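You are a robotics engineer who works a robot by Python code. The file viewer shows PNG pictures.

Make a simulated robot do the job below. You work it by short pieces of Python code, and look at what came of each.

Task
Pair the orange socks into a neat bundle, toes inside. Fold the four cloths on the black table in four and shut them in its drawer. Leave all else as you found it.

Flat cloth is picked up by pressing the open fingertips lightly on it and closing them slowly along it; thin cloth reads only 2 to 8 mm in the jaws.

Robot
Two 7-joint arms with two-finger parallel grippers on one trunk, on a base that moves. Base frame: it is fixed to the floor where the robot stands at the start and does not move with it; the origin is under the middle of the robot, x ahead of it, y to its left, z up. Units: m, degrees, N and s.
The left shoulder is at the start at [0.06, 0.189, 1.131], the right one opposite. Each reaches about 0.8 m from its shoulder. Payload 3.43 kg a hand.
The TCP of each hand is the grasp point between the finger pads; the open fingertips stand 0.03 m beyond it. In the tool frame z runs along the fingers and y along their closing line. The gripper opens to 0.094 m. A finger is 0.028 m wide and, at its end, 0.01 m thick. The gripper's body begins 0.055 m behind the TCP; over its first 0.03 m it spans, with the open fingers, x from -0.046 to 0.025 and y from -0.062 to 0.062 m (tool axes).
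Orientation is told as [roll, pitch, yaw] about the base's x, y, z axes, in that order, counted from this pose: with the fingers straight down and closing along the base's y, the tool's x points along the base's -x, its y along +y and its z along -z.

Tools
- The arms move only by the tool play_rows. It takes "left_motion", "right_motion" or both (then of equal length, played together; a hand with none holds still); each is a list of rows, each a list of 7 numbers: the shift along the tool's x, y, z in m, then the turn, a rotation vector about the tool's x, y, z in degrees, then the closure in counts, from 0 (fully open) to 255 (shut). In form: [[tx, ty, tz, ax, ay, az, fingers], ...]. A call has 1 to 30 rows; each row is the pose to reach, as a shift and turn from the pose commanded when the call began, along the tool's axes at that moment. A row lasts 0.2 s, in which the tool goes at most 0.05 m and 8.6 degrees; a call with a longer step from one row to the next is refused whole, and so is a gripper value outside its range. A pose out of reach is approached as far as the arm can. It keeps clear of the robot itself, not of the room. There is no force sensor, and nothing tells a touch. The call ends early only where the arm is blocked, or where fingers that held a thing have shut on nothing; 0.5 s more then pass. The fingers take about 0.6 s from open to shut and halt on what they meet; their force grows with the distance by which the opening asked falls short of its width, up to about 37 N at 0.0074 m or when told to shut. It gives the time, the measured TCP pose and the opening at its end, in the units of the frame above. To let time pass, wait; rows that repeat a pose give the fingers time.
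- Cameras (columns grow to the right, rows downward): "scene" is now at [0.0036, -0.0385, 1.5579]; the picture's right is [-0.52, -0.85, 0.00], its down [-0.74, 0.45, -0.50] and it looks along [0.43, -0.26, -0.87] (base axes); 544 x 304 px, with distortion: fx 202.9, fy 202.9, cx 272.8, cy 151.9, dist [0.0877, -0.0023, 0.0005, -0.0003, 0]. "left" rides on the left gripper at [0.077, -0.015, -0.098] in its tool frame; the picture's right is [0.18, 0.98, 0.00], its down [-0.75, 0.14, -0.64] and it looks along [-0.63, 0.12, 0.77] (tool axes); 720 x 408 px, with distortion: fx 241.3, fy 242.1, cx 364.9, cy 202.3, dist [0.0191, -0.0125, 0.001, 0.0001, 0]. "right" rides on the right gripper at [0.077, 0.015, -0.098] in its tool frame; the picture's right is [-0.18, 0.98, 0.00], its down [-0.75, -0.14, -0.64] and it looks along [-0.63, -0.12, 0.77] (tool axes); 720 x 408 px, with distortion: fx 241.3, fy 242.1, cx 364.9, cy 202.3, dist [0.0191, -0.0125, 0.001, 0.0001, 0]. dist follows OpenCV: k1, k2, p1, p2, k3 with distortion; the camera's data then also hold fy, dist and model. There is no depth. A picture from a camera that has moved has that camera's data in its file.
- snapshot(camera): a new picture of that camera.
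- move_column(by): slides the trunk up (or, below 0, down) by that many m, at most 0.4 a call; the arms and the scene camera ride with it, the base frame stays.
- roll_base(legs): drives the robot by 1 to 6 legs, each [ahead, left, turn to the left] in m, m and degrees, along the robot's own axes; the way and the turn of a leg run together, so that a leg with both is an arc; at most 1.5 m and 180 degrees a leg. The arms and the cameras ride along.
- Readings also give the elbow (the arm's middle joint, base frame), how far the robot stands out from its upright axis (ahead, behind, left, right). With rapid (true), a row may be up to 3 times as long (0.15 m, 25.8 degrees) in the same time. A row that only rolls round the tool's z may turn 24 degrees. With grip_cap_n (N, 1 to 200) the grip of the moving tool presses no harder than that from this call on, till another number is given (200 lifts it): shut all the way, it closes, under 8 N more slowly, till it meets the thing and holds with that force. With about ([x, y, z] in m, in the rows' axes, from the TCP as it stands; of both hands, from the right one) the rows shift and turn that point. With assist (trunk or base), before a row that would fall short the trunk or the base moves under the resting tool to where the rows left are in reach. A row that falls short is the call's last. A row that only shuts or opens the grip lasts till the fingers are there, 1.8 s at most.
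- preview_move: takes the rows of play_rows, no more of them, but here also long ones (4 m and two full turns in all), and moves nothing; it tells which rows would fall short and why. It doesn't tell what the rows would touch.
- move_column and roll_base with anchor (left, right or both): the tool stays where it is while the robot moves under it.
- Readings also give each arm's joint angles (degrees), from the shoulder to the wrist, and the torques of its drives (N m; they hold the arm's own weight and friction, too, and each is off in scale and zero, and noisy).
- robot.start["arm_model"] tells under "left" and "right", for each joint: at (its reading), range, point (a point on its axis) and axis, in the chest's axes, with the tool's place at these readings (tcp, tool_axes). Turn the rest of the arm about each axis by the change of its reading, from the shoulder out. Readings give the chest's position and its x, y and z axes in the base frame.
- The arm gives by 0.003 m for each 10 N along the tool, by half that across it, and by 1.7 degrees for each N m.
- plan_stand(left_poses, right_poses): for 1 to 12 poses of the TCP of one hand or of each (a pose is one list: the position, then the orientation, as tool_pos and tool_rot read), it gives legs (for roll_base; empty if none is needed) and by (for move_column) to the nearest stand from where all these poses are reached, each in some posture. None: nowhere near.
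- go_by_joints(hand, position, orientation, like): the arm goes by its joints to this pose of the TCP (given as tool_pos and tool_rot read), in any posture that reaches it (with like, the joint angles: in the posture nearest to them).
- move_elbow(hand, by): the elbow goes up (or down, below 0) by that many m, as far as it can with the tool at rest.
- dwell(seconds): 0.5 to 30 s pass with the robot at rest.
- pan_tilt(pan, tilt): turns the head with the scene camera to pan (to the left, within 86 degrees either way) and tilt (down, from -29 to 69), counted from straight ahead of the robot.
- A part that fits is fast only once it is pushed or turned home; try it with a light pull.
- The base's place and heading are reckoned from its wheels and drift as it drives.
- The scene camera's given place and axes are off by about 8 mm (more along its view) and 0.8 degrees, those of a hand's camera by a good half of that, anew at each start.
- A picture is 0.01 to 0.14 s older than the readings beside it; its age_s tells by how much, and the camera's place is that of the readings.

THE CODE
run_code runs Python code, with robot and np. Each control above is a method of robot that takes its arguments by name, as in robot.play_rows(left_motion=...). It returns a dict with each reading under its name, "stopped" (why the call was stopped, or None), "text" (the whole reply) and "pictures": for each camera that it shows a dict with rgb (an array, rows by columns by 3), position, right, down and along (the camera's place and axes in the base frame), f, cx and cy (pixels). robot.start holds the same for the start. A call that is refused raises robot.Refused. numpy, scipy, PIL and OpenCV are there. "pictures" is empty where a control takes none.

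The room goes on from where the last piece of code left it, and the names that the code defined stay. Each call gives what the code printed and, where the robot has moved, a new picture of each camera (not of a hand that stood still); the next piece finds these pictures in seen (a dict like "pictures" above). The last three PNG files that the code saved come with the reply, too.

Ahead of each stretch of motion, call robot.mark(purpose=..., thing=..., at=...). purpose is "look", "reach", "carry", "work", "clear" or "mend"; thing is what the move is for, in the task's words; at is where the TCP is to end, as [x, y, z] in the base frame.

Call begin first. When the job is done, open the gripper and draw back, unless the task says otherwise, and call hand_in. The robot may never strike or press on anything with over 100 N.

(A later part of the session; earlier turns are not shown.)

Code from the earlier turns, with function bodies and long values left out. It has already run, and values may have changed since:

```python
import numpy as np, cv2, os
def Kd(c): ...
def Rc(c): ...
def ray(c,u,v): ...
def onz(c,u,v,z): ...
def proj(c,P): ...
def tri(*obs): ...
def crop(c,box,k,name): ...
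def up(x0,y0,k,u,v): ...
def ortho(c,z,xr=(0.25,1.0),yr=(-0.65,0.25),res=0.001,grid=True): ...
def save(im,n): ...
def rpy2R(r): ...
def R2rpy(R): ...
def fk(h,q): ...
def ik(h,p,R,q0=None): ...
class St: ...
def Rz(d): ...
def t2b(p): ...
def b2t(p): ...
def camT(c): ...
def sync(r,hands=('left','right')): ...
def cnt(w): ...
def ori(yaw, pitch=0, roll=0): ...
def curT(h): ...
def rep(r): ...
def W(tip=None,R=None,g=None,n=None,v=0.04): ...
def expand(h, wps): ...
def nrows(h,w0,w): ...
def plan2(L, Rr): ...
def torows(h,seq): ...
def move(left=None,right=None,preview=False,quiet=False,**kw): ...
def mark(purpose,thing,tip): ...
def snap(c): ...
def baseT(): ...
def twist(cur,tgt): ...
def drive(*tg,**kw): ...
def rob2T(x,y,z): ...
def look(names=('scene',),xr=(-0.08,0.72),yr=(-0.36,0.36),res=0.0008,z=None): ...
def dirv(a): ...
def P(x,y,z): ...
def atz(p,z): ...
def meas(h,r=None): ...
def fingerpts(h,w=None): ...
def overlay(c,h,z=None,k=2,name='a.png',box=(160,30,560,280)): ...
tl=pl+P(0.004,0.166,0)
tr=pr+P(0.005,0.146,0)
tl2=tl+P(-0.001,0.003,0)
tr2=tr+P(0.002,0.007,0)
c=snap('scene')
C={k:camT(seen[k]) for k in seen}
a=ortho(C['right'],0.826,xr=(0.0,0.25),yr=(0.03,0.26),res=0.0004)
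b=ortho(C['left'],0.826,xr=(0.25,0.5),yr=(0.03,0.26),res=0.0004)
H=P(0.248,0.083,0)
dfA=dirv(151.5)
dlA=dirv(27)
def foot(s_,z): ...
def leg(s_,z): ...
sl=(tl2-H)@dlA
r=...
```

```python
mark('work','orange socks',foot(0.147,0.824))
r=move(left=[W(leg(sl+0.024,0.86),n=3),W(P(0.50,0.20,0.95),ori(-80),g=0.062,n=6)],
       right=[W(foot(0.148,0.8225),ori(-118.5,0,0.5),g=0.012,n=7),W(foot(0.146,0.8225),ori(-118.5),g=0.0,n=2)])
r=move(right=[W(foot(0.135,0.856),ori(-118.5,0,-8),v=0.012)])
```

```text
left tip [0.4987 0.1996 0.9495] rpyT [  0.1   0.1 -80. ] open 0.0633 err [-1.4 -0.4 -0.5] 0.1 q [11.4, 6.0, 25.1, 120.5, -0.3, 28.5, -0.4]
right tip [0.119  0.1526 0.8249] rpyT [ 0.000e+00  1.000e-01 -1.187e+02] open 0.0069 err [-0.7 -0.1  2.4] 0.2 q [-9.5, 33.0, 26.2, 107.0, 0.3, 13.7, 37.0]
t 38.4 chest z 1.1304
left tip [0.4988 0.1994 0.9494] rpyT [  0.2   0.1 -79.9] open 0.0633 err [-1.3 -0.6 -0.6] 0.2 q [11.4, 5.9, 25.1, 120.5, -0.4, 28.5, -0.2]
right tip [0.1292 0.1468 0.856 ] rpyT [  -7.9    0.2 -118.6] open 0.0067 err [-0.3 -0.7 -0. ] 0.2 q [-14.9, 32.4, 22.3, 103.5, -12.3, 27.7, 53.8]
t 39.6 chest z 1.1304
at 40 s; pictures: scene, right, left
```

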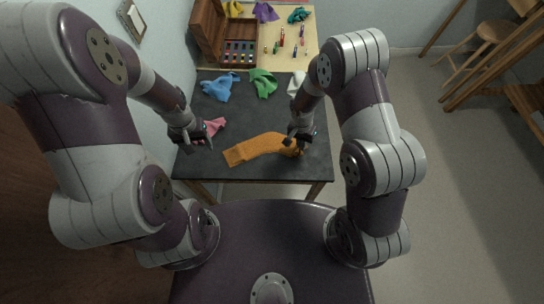

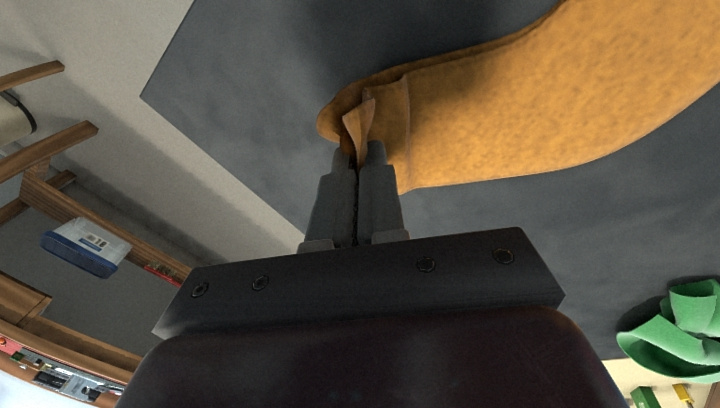

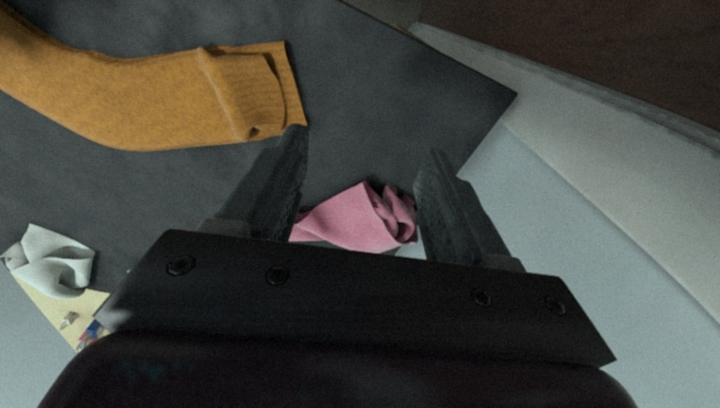

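```python
crop(seen['right'],(280,20,480,220),4,'b.png')
mark('work','orange socks',foot(0.035,0.84))
r=move(right=[W(foot(0.11,0.872),ori(-118.5,0,-16),v=0.015),W(foot(0.075,0.872),ori(-118.5,0,-27),v=0.015),W(foot(0.048,0.857),ori(-118.5,0,-35),v=0.015),W(foot(0.038,0.843),ori(-118.5,0,-38),v=0.012)])
c=snap('scene'); crop(c,(190,60,350,200),7,'a.png')
```

```text
left tip [0.4991 0.1995 0.9493] rpyT [  0.1   0.1 -79.9] open 0.0633 err [-1.  -0.5 -0.7] 0.2 q [11.4, 5.9, 25.1, 120.6, -0.3, 28.4, -0.2]
right tip [0.1741 0.1217 0.8725] rpyT [ -24.2   -0.2 -118.5] open 0.0066 err [-45.8  23.6  33.3] 13.8 q [-25.8, 46.2, 13.8, 85.2, -17.3, 55.8, 65.9]
t 41.6 chest z 1.1304
time: 41.6
left_tool_pos: [0.8222, 0.1157, 0.9793]
left_tool_rot: [0.1, 0.1, -66.5]
left_opening: 0.0633
left_joint angles: [11.4, 5.9, 25.1, 120.6, -0.3, 28.4, -0.2]
left_joint torques: [-0.32, -5.58, -5.8, -3.5, -0.11, 0.12, 0.14]
left_elbow: [0.756, 0.262, 1.407]
right_tool_pos: [0.5361, -0.0384, 0.8999]
right_tool_rot: [-24.2, -0.2, -105.1]
right_opening: 0.0066
right_joint angles: [-25.8, 46.2, 13.8, 85.2, -17.3, 55.8, 65.9]
right_joint torques: [0.12, -14.32, -8.44, -2.77, -0.26, 0.58, -0.04]
right_elbow: [0.5031, 0.0851, 1.2901]
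right hand out of reach, approached as far as the arm can: row 5 (row 5: joint 6 at its end (1 is at the shoulder); short by 0.009 m and 3.0 degrees)
right joints allow a turn about the tool's z of: [100.0, -230.0]
trunk travel left (down, up): [-0.703, 0.287]
robot x, y, heading: [0.5067, 0.3954, -77.8]
stands out: [0.52, 0.23, 0.3, 0.28]
chest position: [0.5079, 0.3947, 1.1304]
chest axes: [[0.2185, -0.9758, -0.0015], [0.9758, 0.2185, -0.0007], [0.001, -0.0013, 1.0]]
head pan, tilt: [0.1, 62.1]
Traceback (most recent call last):
  File "code21", line 4, in <module>
    r=move(right=[W(foot(0.11,0.872),ori(-118.5,0,-16),v=0.015),W(foot(0.075,0.872),ori(-118.5,0,-27),v=0.015),W(foot(0.048,0.857),ori(-118.5,0,-35),v=0.015),W(foot(0.038,0.843),ori(-118.5,0,-38),v=0.012)])
  File "code6", line 80, in move
    rep(r); print(r['text']); sync(r,seq.keys()); raise RuntimeError('move fell short')
                                                  ^^^^^^^^^^^^^^^^^^^^^^^^^^^^^^^^^^^^^
RuntimeError: move fell short
at 42 s; pictures: scene, right, b.png
```

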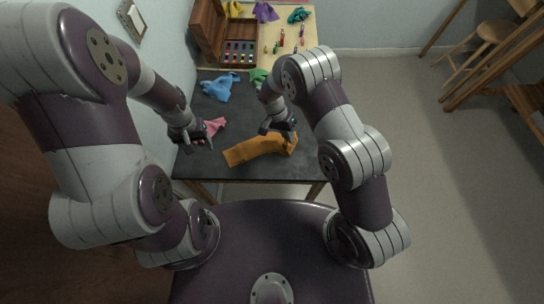

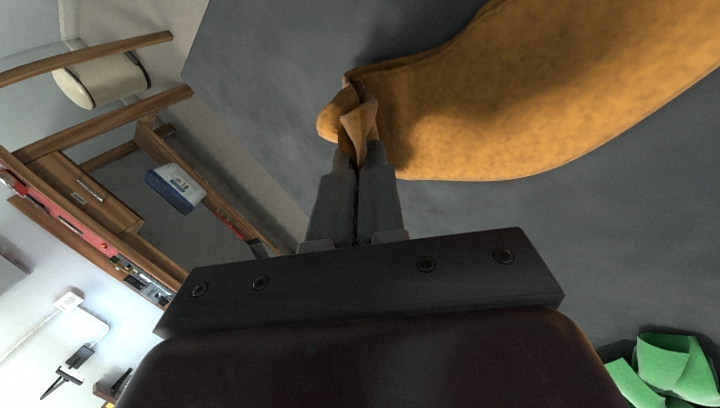

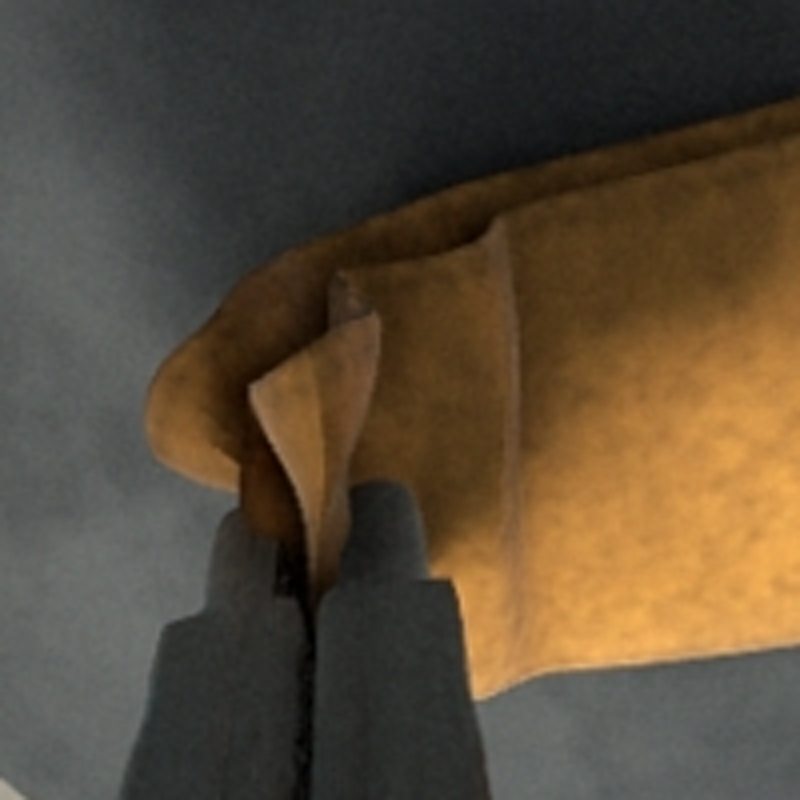

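```python
import copy
def go(left=None,right=None,**kw):
    l2,r2=copy.deepcopy(left),copy.deepcopy(right)
    if l2 and r2 and len(l2)==len(r2): plan2(l2,r2)
    seq={h:expand(h,w) for h,w in (('left',l2),('right',r2)) if w}
    N=max(len(v) for v in seq.values())
    for h in seq: seq[h]+= [seq[h][-1]]*(N-len(seq[h]))
    idx=np.unique(np.linspace(0,N-1,min(N,30)).round().astype(int))
    pr=robot.preview_move(**{h+'_motion':torows(h,[seq[h][i] for i in idx]) for h in seq})
    if 'every row is in reach' not in pr['text']:
        print(N,'rows;',pr['text'][:900]); raise RuntimeError('preview failed, nothing moved')
    return move(left,right,**kw)
mark('work','orange socks',foot(0.035,0.84))
r=go(right=[W(foot(0.065,0.868),ori(-118.5,0,-21),v=0.013),W(foot(0.045,0.856),ori(-118.5,0,-21),v=0.013),W(foot(0.036,0.841),ori(-118.5,0,-22),v=0.012)])
c=snap('scene'); crop(c,(190,60,350,200),7,'a.png')
```

```text
6 rows; right hand would fall short: row 6 (row 6: joint 6 at its end (1 is at the shoulder); short by 0.009 m and 1.0 degrees; the last pose is in reach with the trunk moved by 0.05 m; with assist the robot looks for a place from which the rows are in reach)
Traceback (most recent call last):
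  File "code22", line 15, in <module>
    r=go(right=[W(foot(0.065,0.868),ori(-118.5,0,-21),v=0.013),W(foot(0.045,0.856),ori(-118.5,0,-21),v=0.013),W(foot(0.036,0.841),ori(-118.5,0,-22),v=0.012)])
  File "code22", line 12, in go
    print(N,'rows;',pr['text'][:900]); raise RuntimeError('preview failed, nothing moved')
                                       ^^^^^^^^^^^^^^^^^^^^^^^^^^^^^^^^^^^^^^^^^^^^^^^^^^^
RuntimeError: preview failed, nothing moved
at 42 s; pictures: scene
```

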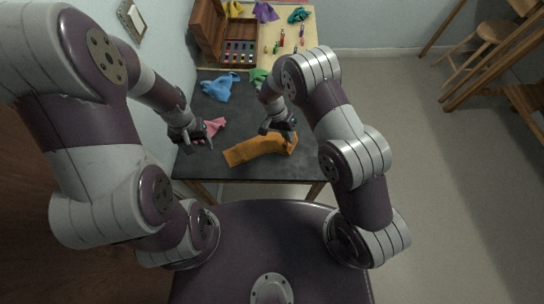

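```python
mark('work','orange socks',foot(0.035,0.84))
r=go(right=[W(foot(0.065,0.868),ori(-118.5,0,-19),v=0.013),W(foot(0.045,0.856),ori(-118.5,0,-17),v=0.013),W(foot(0.034,0.839),ori(-118.5,0,-17),v=0.012)])
c=snap('scene'); crop(c,(190,60,350,200),7,'a.png')
```

```text
left tip [0.4992 0.1995 0.9493] rpyT [  0.1   0.1 -79.9] open 0.0633 err [-0.9 -0.5 -0.7] 0.2 q [11.4, 5.9, 25.1, 120.6, -0.3, 28.4, -0.2]
right tip [0.2179 0.0999 0.8385] rpyT [ -17.5    0.2 -118.5] open 0.0067 err [-0.1  0.4 -0.6] 0.5 q [-27.5, 52.2, 13.2, 78.7, -12.6, 51.1, 64.4]
t 43.3 chest z 1.1304
at 43 s; pictures: scene, right, a.png
```

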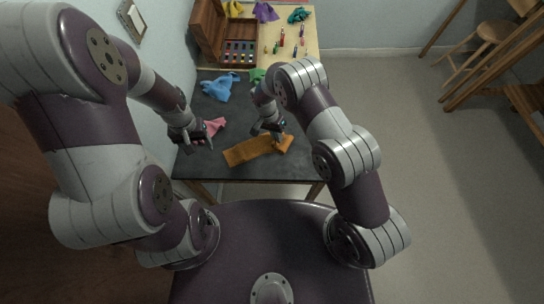

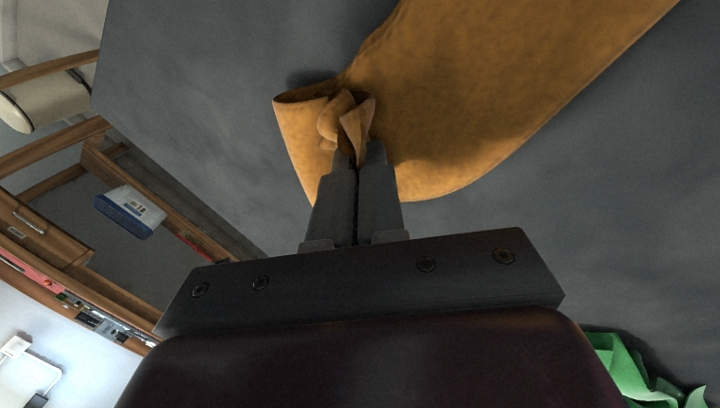

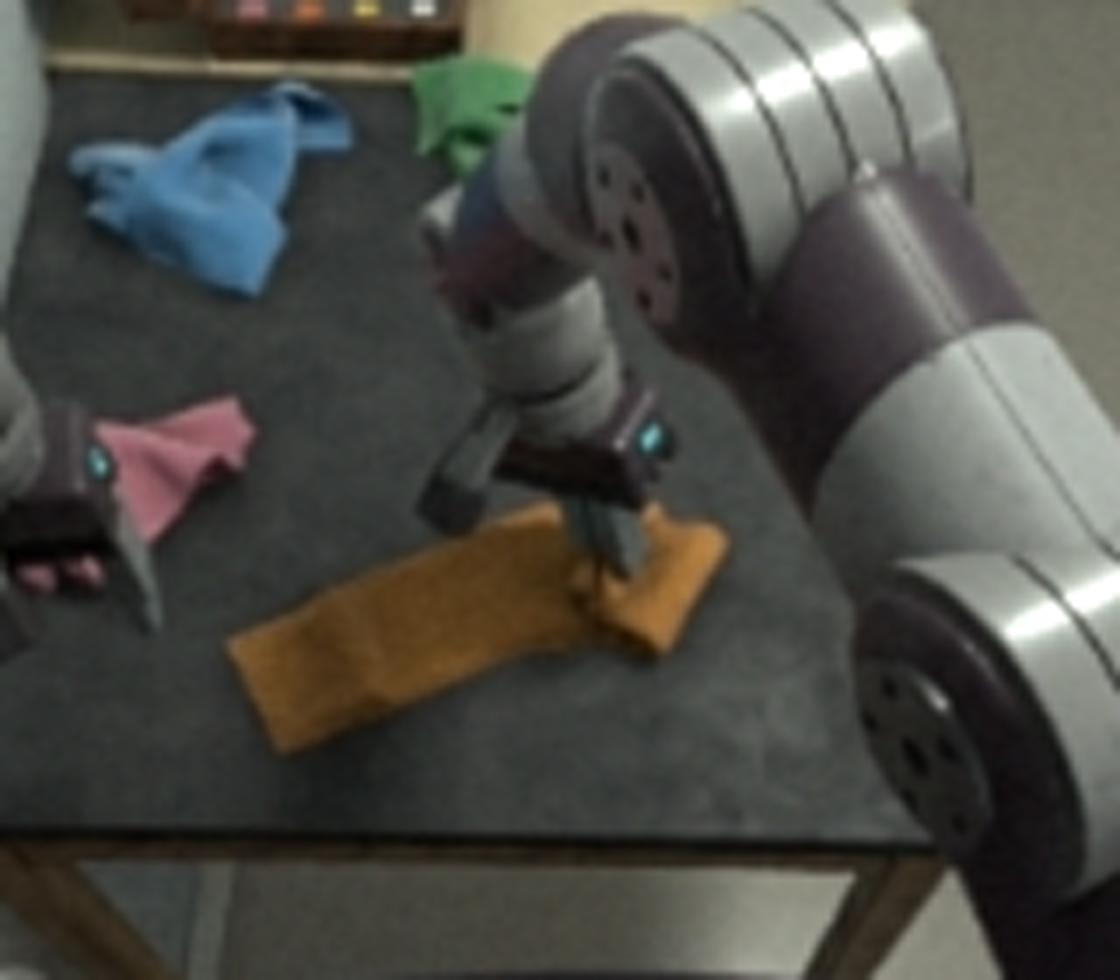

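```python
mark('clear','orange socks',foot(0.08,0.88))
r=go(right=[W(foot(0.033,0.840),g=0.03,n=2),W(foot(0.03,0.875),ori(-118.5,0,-12),g=0.035,v=0.02),W(foot(0.085,0.885),ori(-118.5,0,0),g=0.06,v=0.025)])
C={k:snap(k) for k in ('scene','right')}
crop(C['scene'],(190,60,350,200),7,'a.png'); crop(C['right'],(260,0,560,230),4,'b.png')
save(ortho(C['right'],0.83,xr=(0.1,0.48),yr=(0.0,0.26),res=0.0004),'c.png')
```

```text
left tip [0.4987 0.1996 0.9494] rpyT [  0.2   0.1 -79.9] open 0.0633 err [-1.4 -0.5 -0.6] 0.2 q [11.4, 6.0, 25.1, 120.5, -0.3, 28.5, -0.2]
right tip [0.1727 0.124  0.8849] rpyT [-3.000e-01 -1.000e-01 -1.187e+02] open 0.0596 err [-0.5  0.5 -0.1] 0.4 q [-17.1, 29.4, 20.8, 102.2, -0.7, 27.8, 45.6]
t 45.8 chest z 1.1302
at 46 s; pictures: scene, right, a.png, b.png, c.png
```

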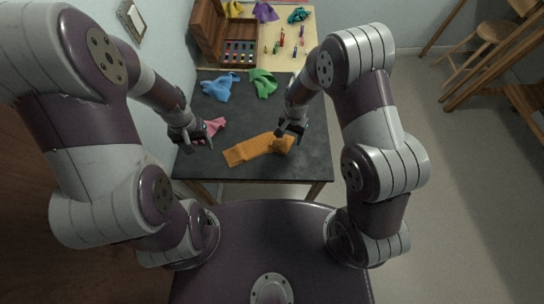

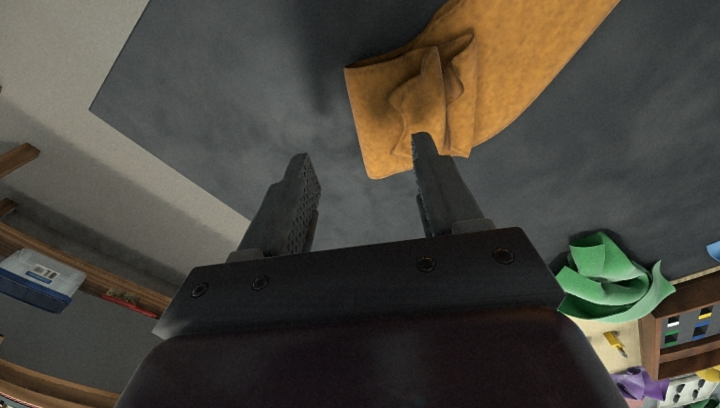

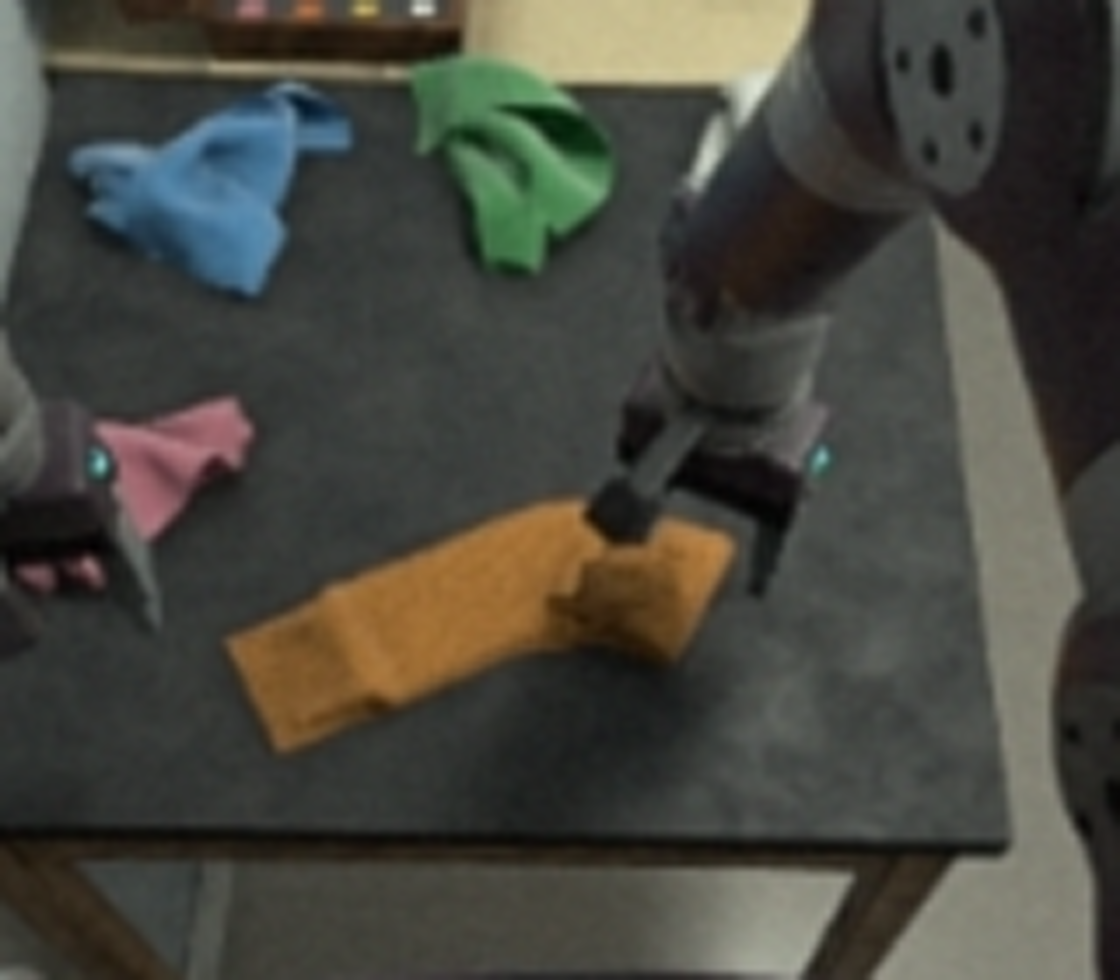

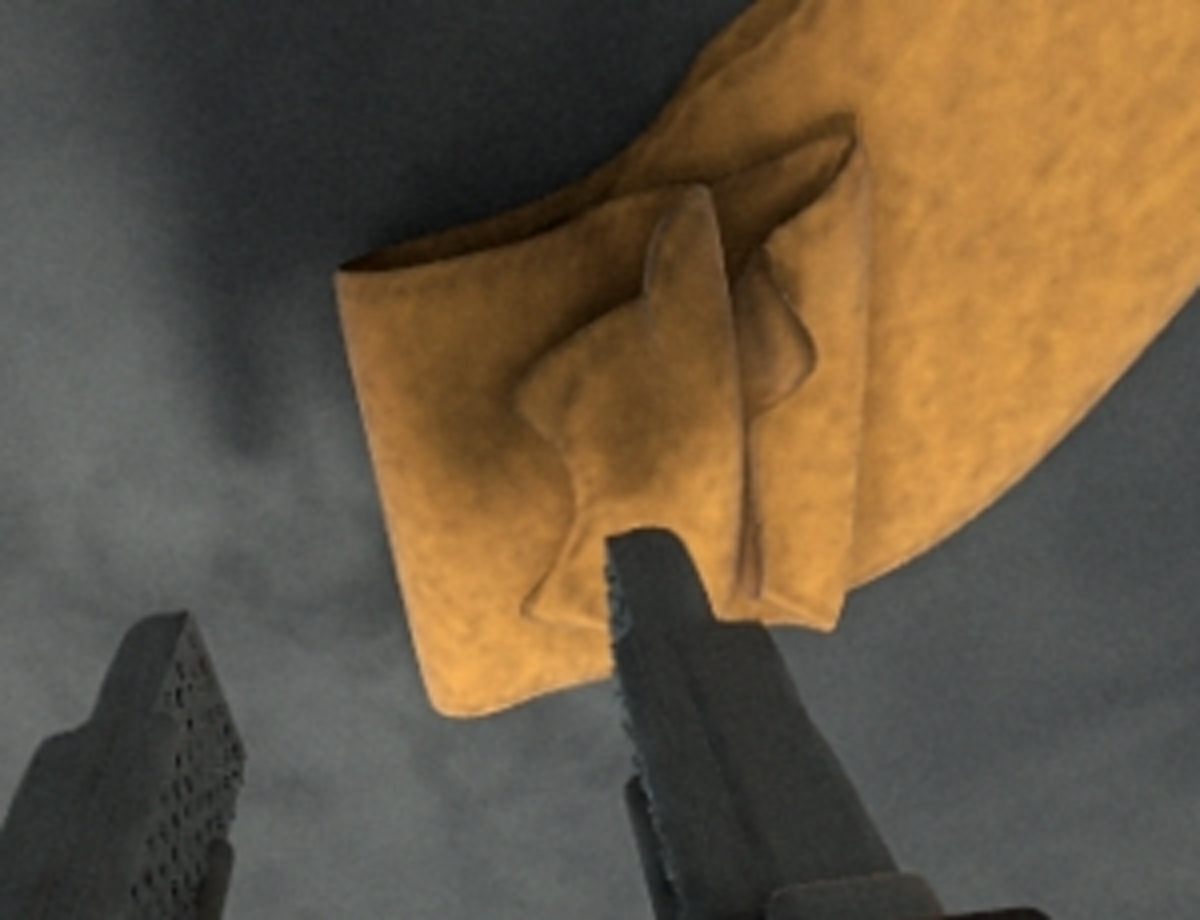

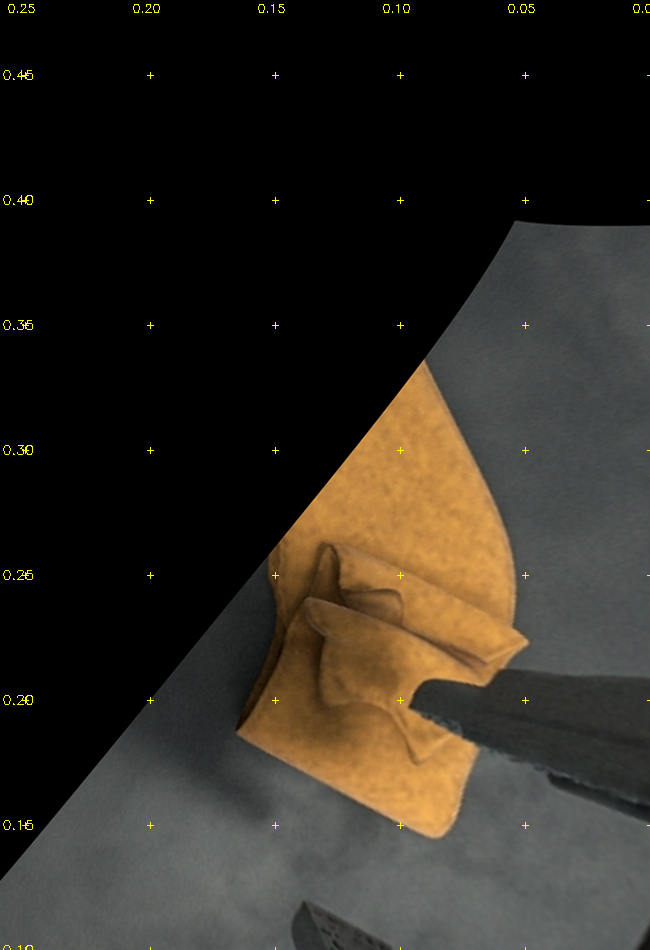

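```python
mark('reach','orange socks',foot(0.08,0.824))
r=go(left=[W(P(0.40,0.15,0.93),ori(-92),g=0.055),W(foot(0.081,0.875)+P(0.01,0,0),ori(-118.5),g=0.046),W(foot(0.081,0.838),v=0.015)],
     right=[W(P(0.08,0.15,0.93),ori(-108)),W(P(-0.03,0.2,0.96),ori(-100)),W()])
C={k:snap(k) for k in ('scene','left')}
overlay(C['left'],'left',0.826,3,'a.png')
```

```text
left tip [0.1751 0.1212 0.837 ] rpyT [ 0.000e+00 -1.000e-01 -1.182e+02] open 0.0463 err [-1.7 -0.4 -1. ] 0.3 q [-35.9, 44.6, 20.6, 81.1, 0.0, 33.6, 8.5]
right tip [-0.03    0.2001  0.9606] rpyT [ 1.000e-01  2.000e-01 -1.002e+02] open 0.0596 err [-0.1  0.   0.6] 0.3 q [17.9, 8.7, 20.6, 119.2, 0.1, 31.6, -8.5]
t 49.2 chest z 1.1304
at 49 s; pictures: scene, right, left, a.png
```

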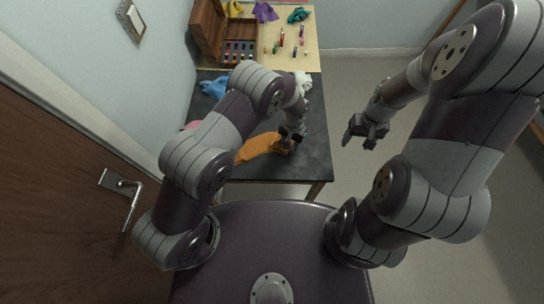

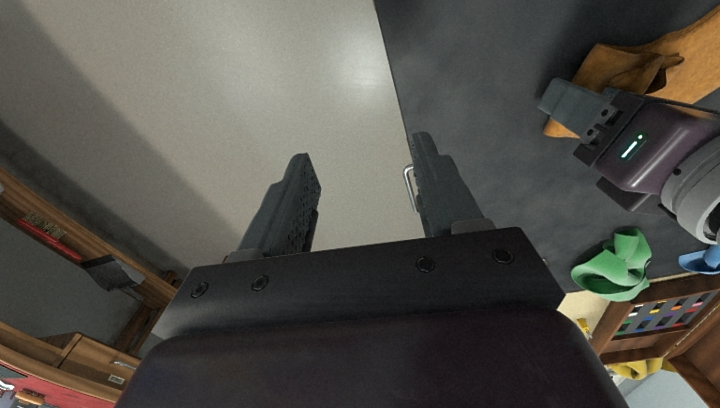

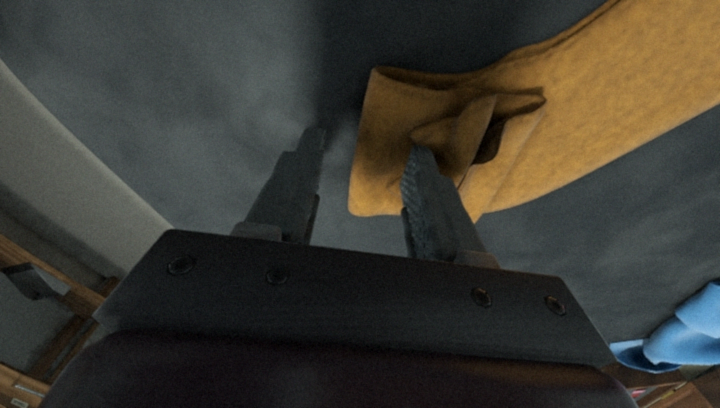

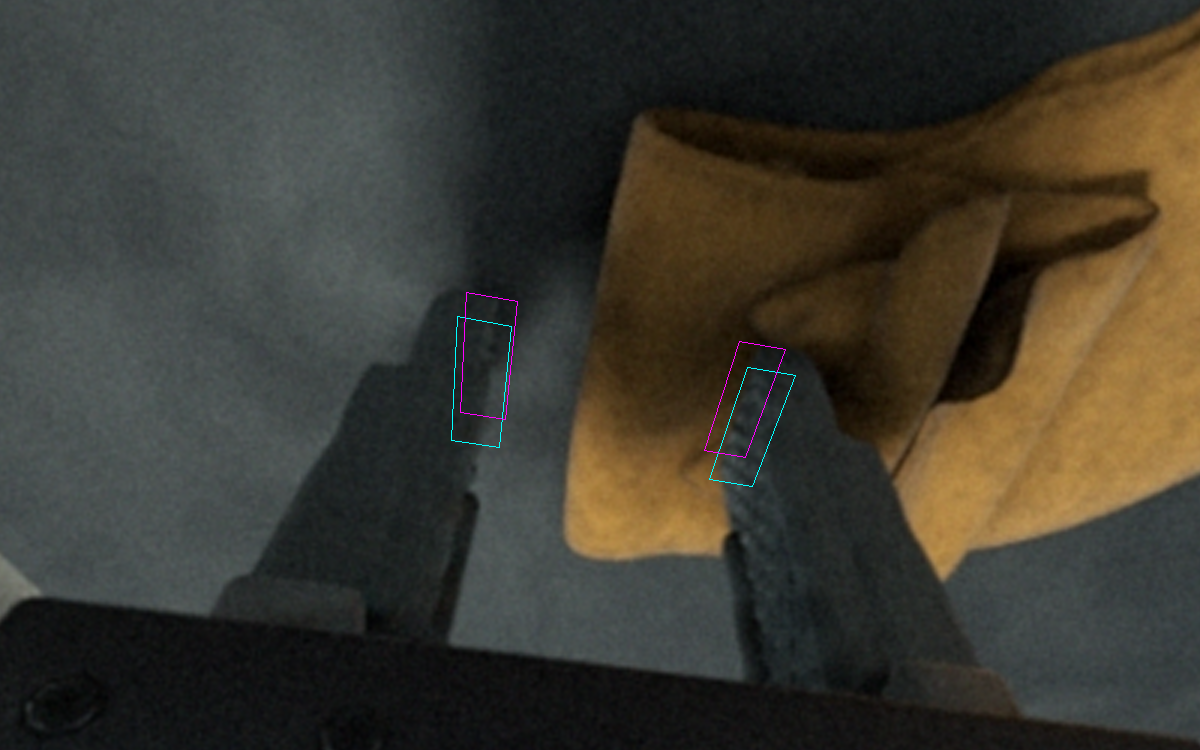

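```python
mark('work','orange socks',foot(0.056,0.824))
r=go(left=[W(foot(0.076,0.8235),v=0.008)])
print(r['left_joint torques'])
r=go(left=[W(foot(0.060,0.8235),g=0.013,n=6),W(foot(0.057,0.8235),g=0.0,n=2)])
r=go(left=[W(foot(0.047,0.86),ori(-112,0,-3),v=0.012)])
C={k:snap(k) for k in ('scene','left','right')}
crop(C['right'],(480,0,720,200),4,'a.png'); crop(C['left'],(260,0,560,230),4,'b.png')
```

```text
left tip [0.1776 0.1188 0.8303] rpyT [   0.5   -0.4 -118.1] open 0.0456 err [-3.8 -0.1  6.8] 0.8 q [-35.6, 45.8, 20.8, 80.3, -0.9, 32.9, 9.1]
right tip [-0.0303  0.2015  0.9609] rpyT [ 2.000e-01  1.000e-01 -1.002e+02] open 0.0596 err [-0.4  1.4  0.9] 0.3 q [17.8, 8.9, 20.6, 119.1, 0.1, 31.6, -8.5]
t 50.2 chest z 1.1307
[1.36, -5.99, -3.15, -1.74, -0.36, -0.41, 0.03]
left tip [0.1946 0.109  0.8304] rpyT [ 1.000e-01 -3.000e-01 -1.183e+02] open 0.0034 err [-3.3 -1.   6.9] 0.4 q [-33.0, 45.4, 21.0, 80.6, -0.2, 32.7, 5.6]
right tip [-0.0292  0.2009  0.9614] rpyT [ 1.000e-01  1.000e-01 -1.002e+02] open 0.0596 err [0.7 0.8 1.4] 0.2 q [17.7, 8.8, 20.5, 119.1, 0.1, 31.7, -8.4]
t 52.2 chest z 1.1305
left tip [0.2063 0.1046 0.8595] rpyT [  -2.9   -0.2 -112.1] open 0.0031 err [-0.4 -0.8 -0.5] 0.2 q [-30.0, 40.5, 20.8, 83.7, 5.0, 34.3, 4.5]
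right tip [-0.0297  0.1998  0.9612] rpyT [ 1.000e-01  2.000e-01 -1.002e+02] open 0.0596 err [ 0.3 -0.3  1.2] 0.3 q [17.8, 8.7, 20.5, 119.2, 0.2, 31.8, -8.5]
t 54.2 chest z 1.1306
at 54 s; pictures: scene, left, a.png, b.png
```

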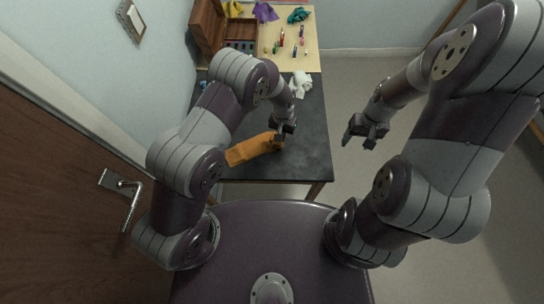

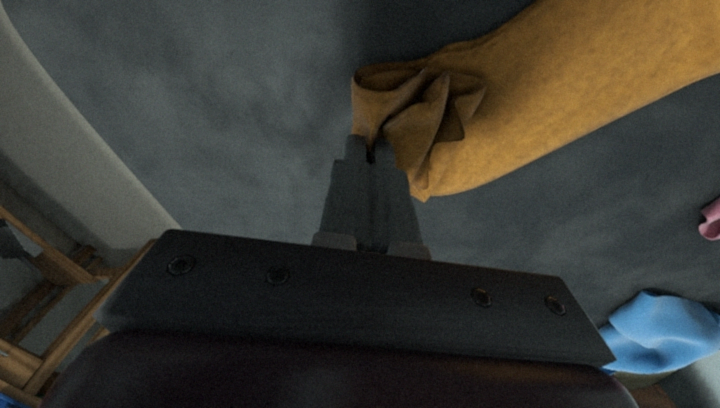

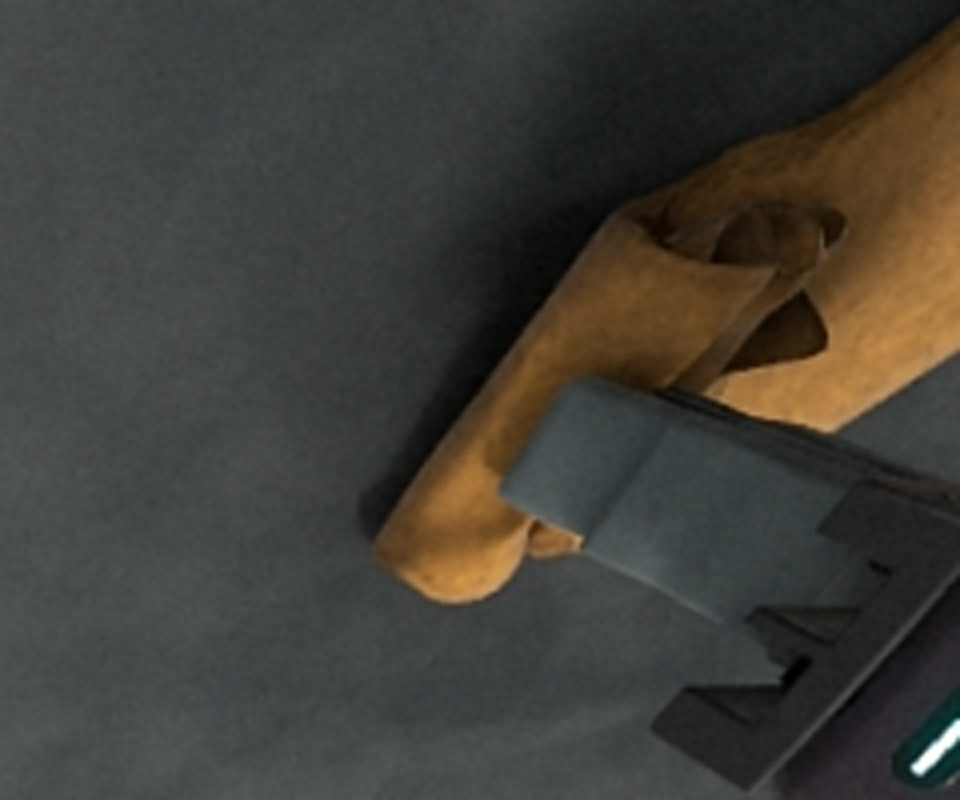

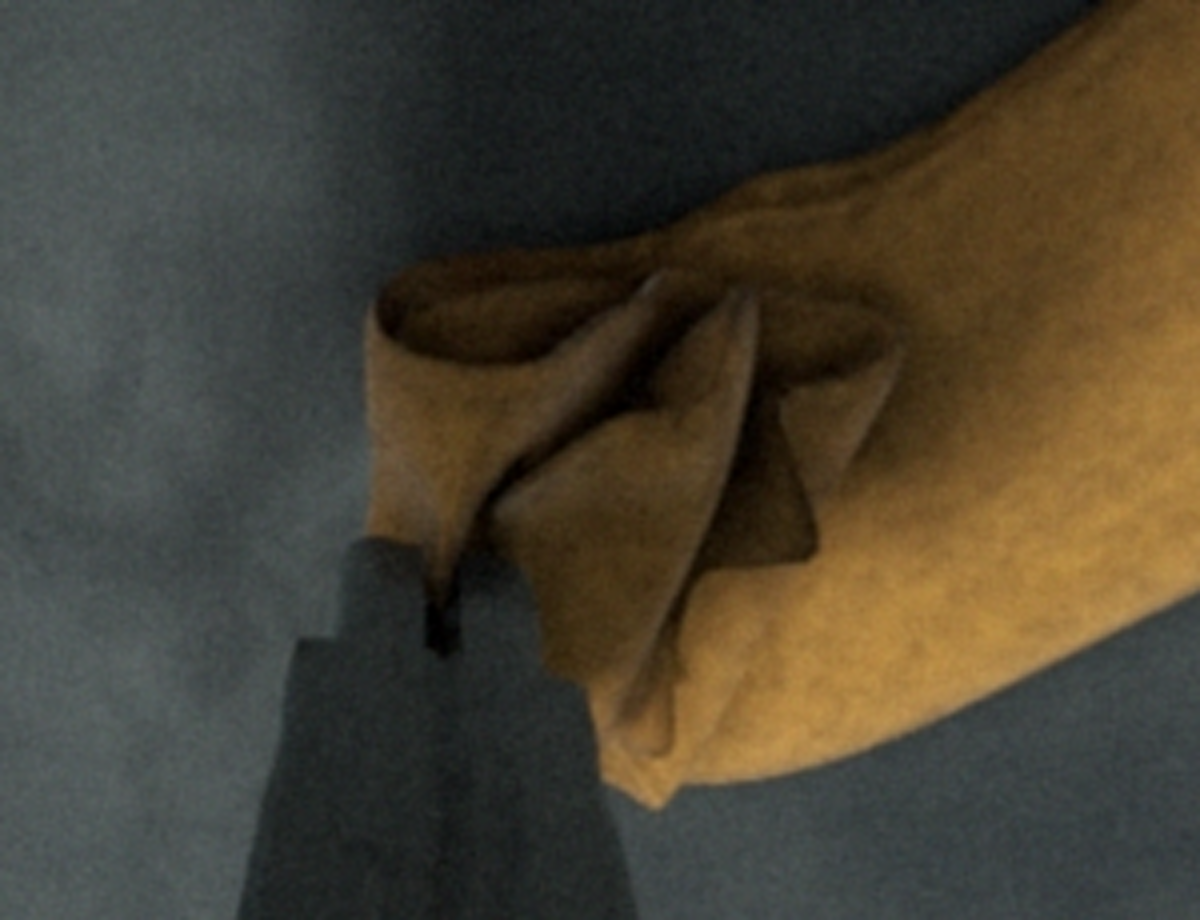

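```python
mark('work','orange socks',leg(0.07,0.85))
r=go(left=[W(P(0.228,0.104,0.885),ori(-101,0,-9),v=0.013),W(P(0.265,0.108,0.887),ori(-83,0,-18),v=0.013),W(leg(0.055,0.872)+P(0,0.008,0),ori(-70,0,-26),v=0.013)])
C={k:snap(k) for k in ('scene','left','right')}
crop(C['right'],(480,0,720,200),4,'a.png'); crop(C['left'],(220,0,520,230),4,'b.png'); crop(C['scene'],(200,100,330,190),7,'c.png')
```

```text
left tip [0.2954 0.1153 0.8716] rpyT [-25.9  -0.2 -69.9] open 0.0029 err [-1.7 -0.6 -0.4] 0.2 q [-8.3, 15.4, 49.0, 93.5, 70.1, 23.8, -36.6]
right tip [-0.0291  0.1998  0.9612] rpyT [ 1.000e-01  2.000e-01 -1.002e+02] open 0.0596 err [ 0.8 -0.3  1.2] 0.3 q [17.8, 8.7, 20.5, 119.1, 0.2, 31.7, -8.5]
t 57.1 chest z 1.1306
at 57 s; pictures: scene, left, a.png, b.png, c.png
```

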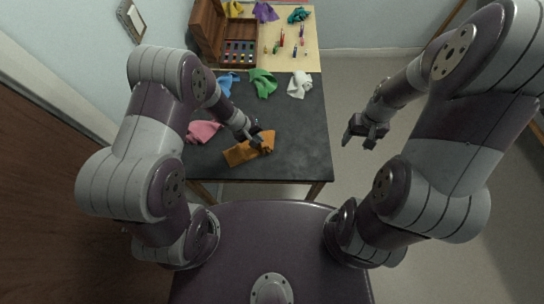

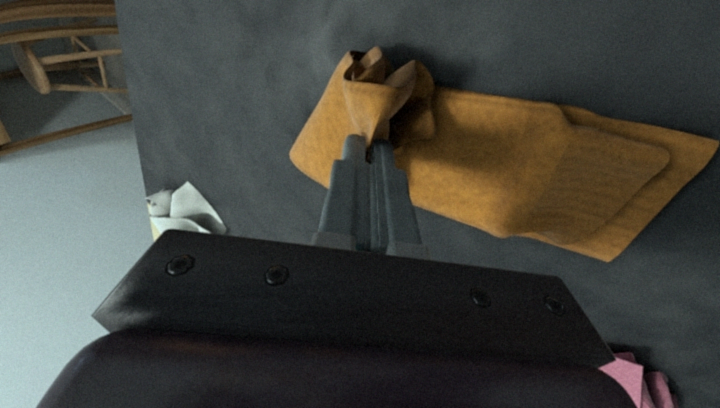

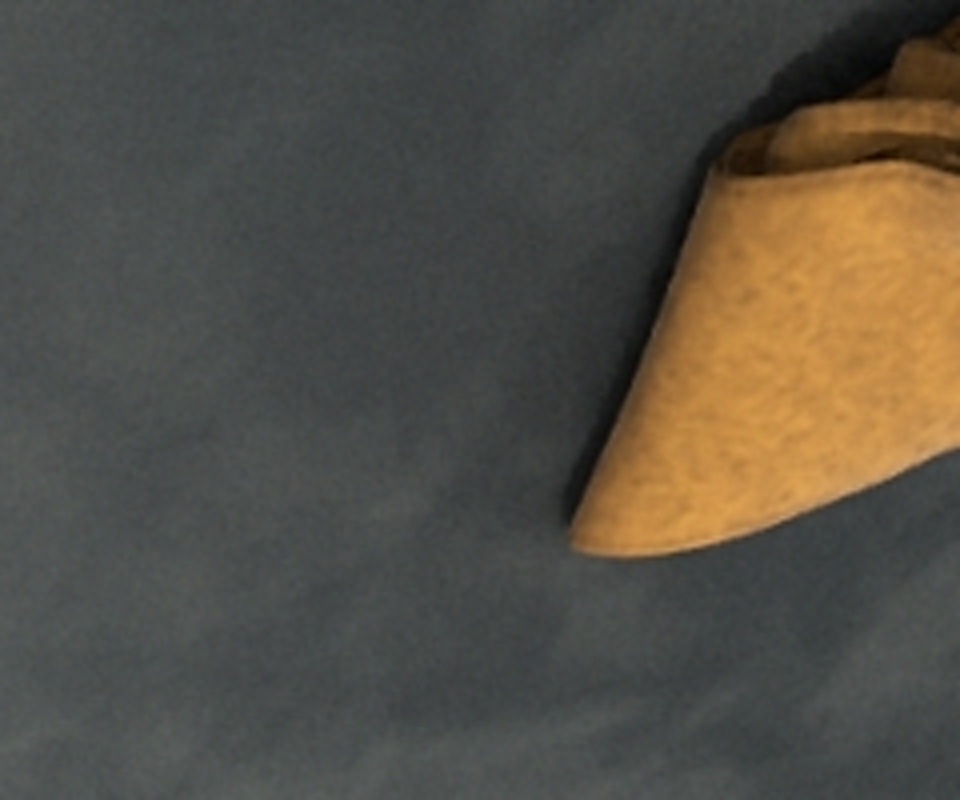

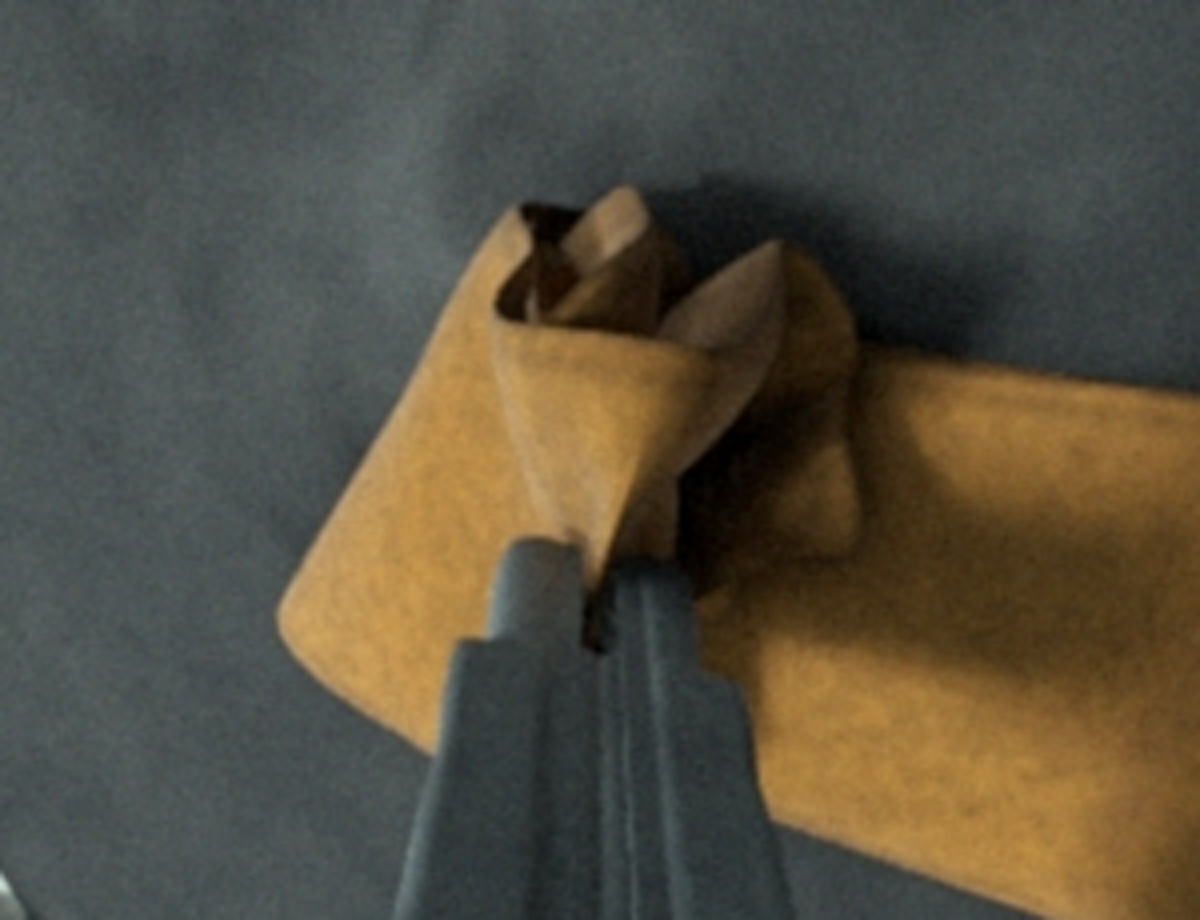

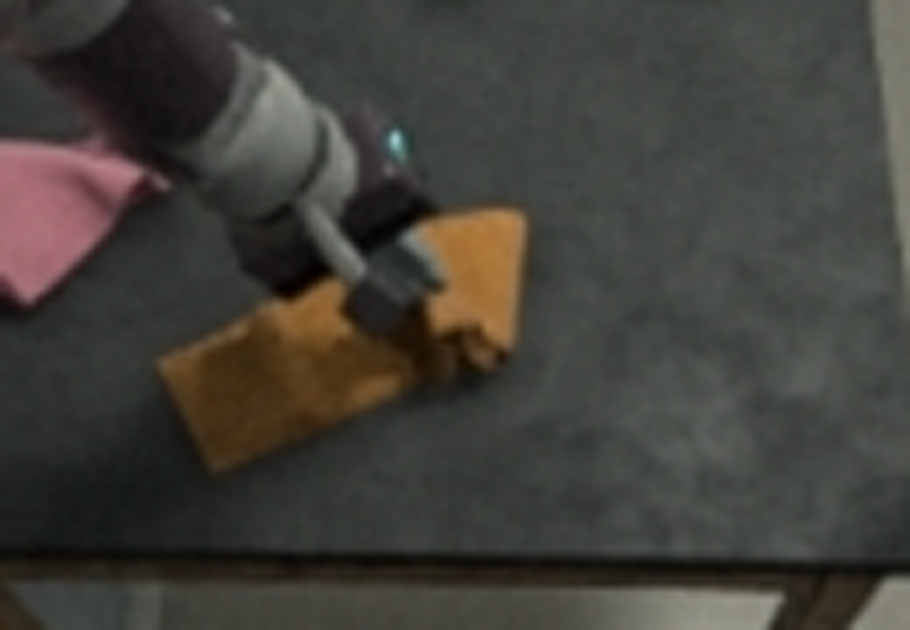

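```python
mark('work','orange socks',leg(0.08,0.846))
r=go(left=[W(leg(0.075,0.862)+P(0,0.001,0),ori(-65,0,-30),v=0.012),W(leg(0.086,0.846)+P(0,-0.002,0),ori(-63,0,-33),v=0.012)])
mark('clear','orange socks',leg(0.05,0.9))
r=go(left=[W(leg(0.084,0.849)+P(0,-0.002,0),g=0.025,n=2),W(leg(0.10,0.885),ori(-65,0,-25),g=0.03,v=0.02),W(P(0.30,0.09,0.91),ori(-78,0,0),g=0.07,v=0.025)])
C={k:snap(k) for k in ('scene','left','right')}
crop(C['left'],(220,0,600,230),3,'b.png'); crop(C['scene'],(200,100,330,190),7,'c.png')
save(ortho(C['left'],0.83,xr=(0.18,0.5),yr=(0.0,0.26),res=0.0004),'a.png')
```

```text
left tip [0.3238 0.1192 0.8458] rpyT [-33.2  -0.2 -62.9] open 0.0029 err [-0.8 -0.7 -0.3] 0.3 q [-0.5, 8.8, 68.2, 85.0, 89.2, 28.8, -56.3]
right tip [-0.0288  0.1997  0.9612] rpyT [ 1.000e-01  2.000e-01 -1.002e+02] open 0.0596 err [ 1.2 -0.4  1.2] 0.3 q [17.8, 8.8, 20.5, 119.1, 0.2, 31.7, -8.5]
t 58.6 chest z 1.1305
left tip [0.2985 0.0901 0.9102] rpyT [  0.2   0.  -78.2] open 0.0699 err [-1.6  0.1  0.2] 0.3 q [-19.8, 35.7, 10.5, 97.9, -0.2, 36.0, 32.5]
right tip [-0.0291  0.2     0.9611] rpyT [ 1.000e-01  2.000e-01 -1.002e+02] open 0.0596 err [ 0.8 -0.1  1.1] 0.3 q [17.8, 8.7, 20.5, 119.2, 0.2, 31.7, -8.5]
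t 60.8 chest z 1.1305
at 61 s; pictures: scene, left, b.png, c.png, a.png
```

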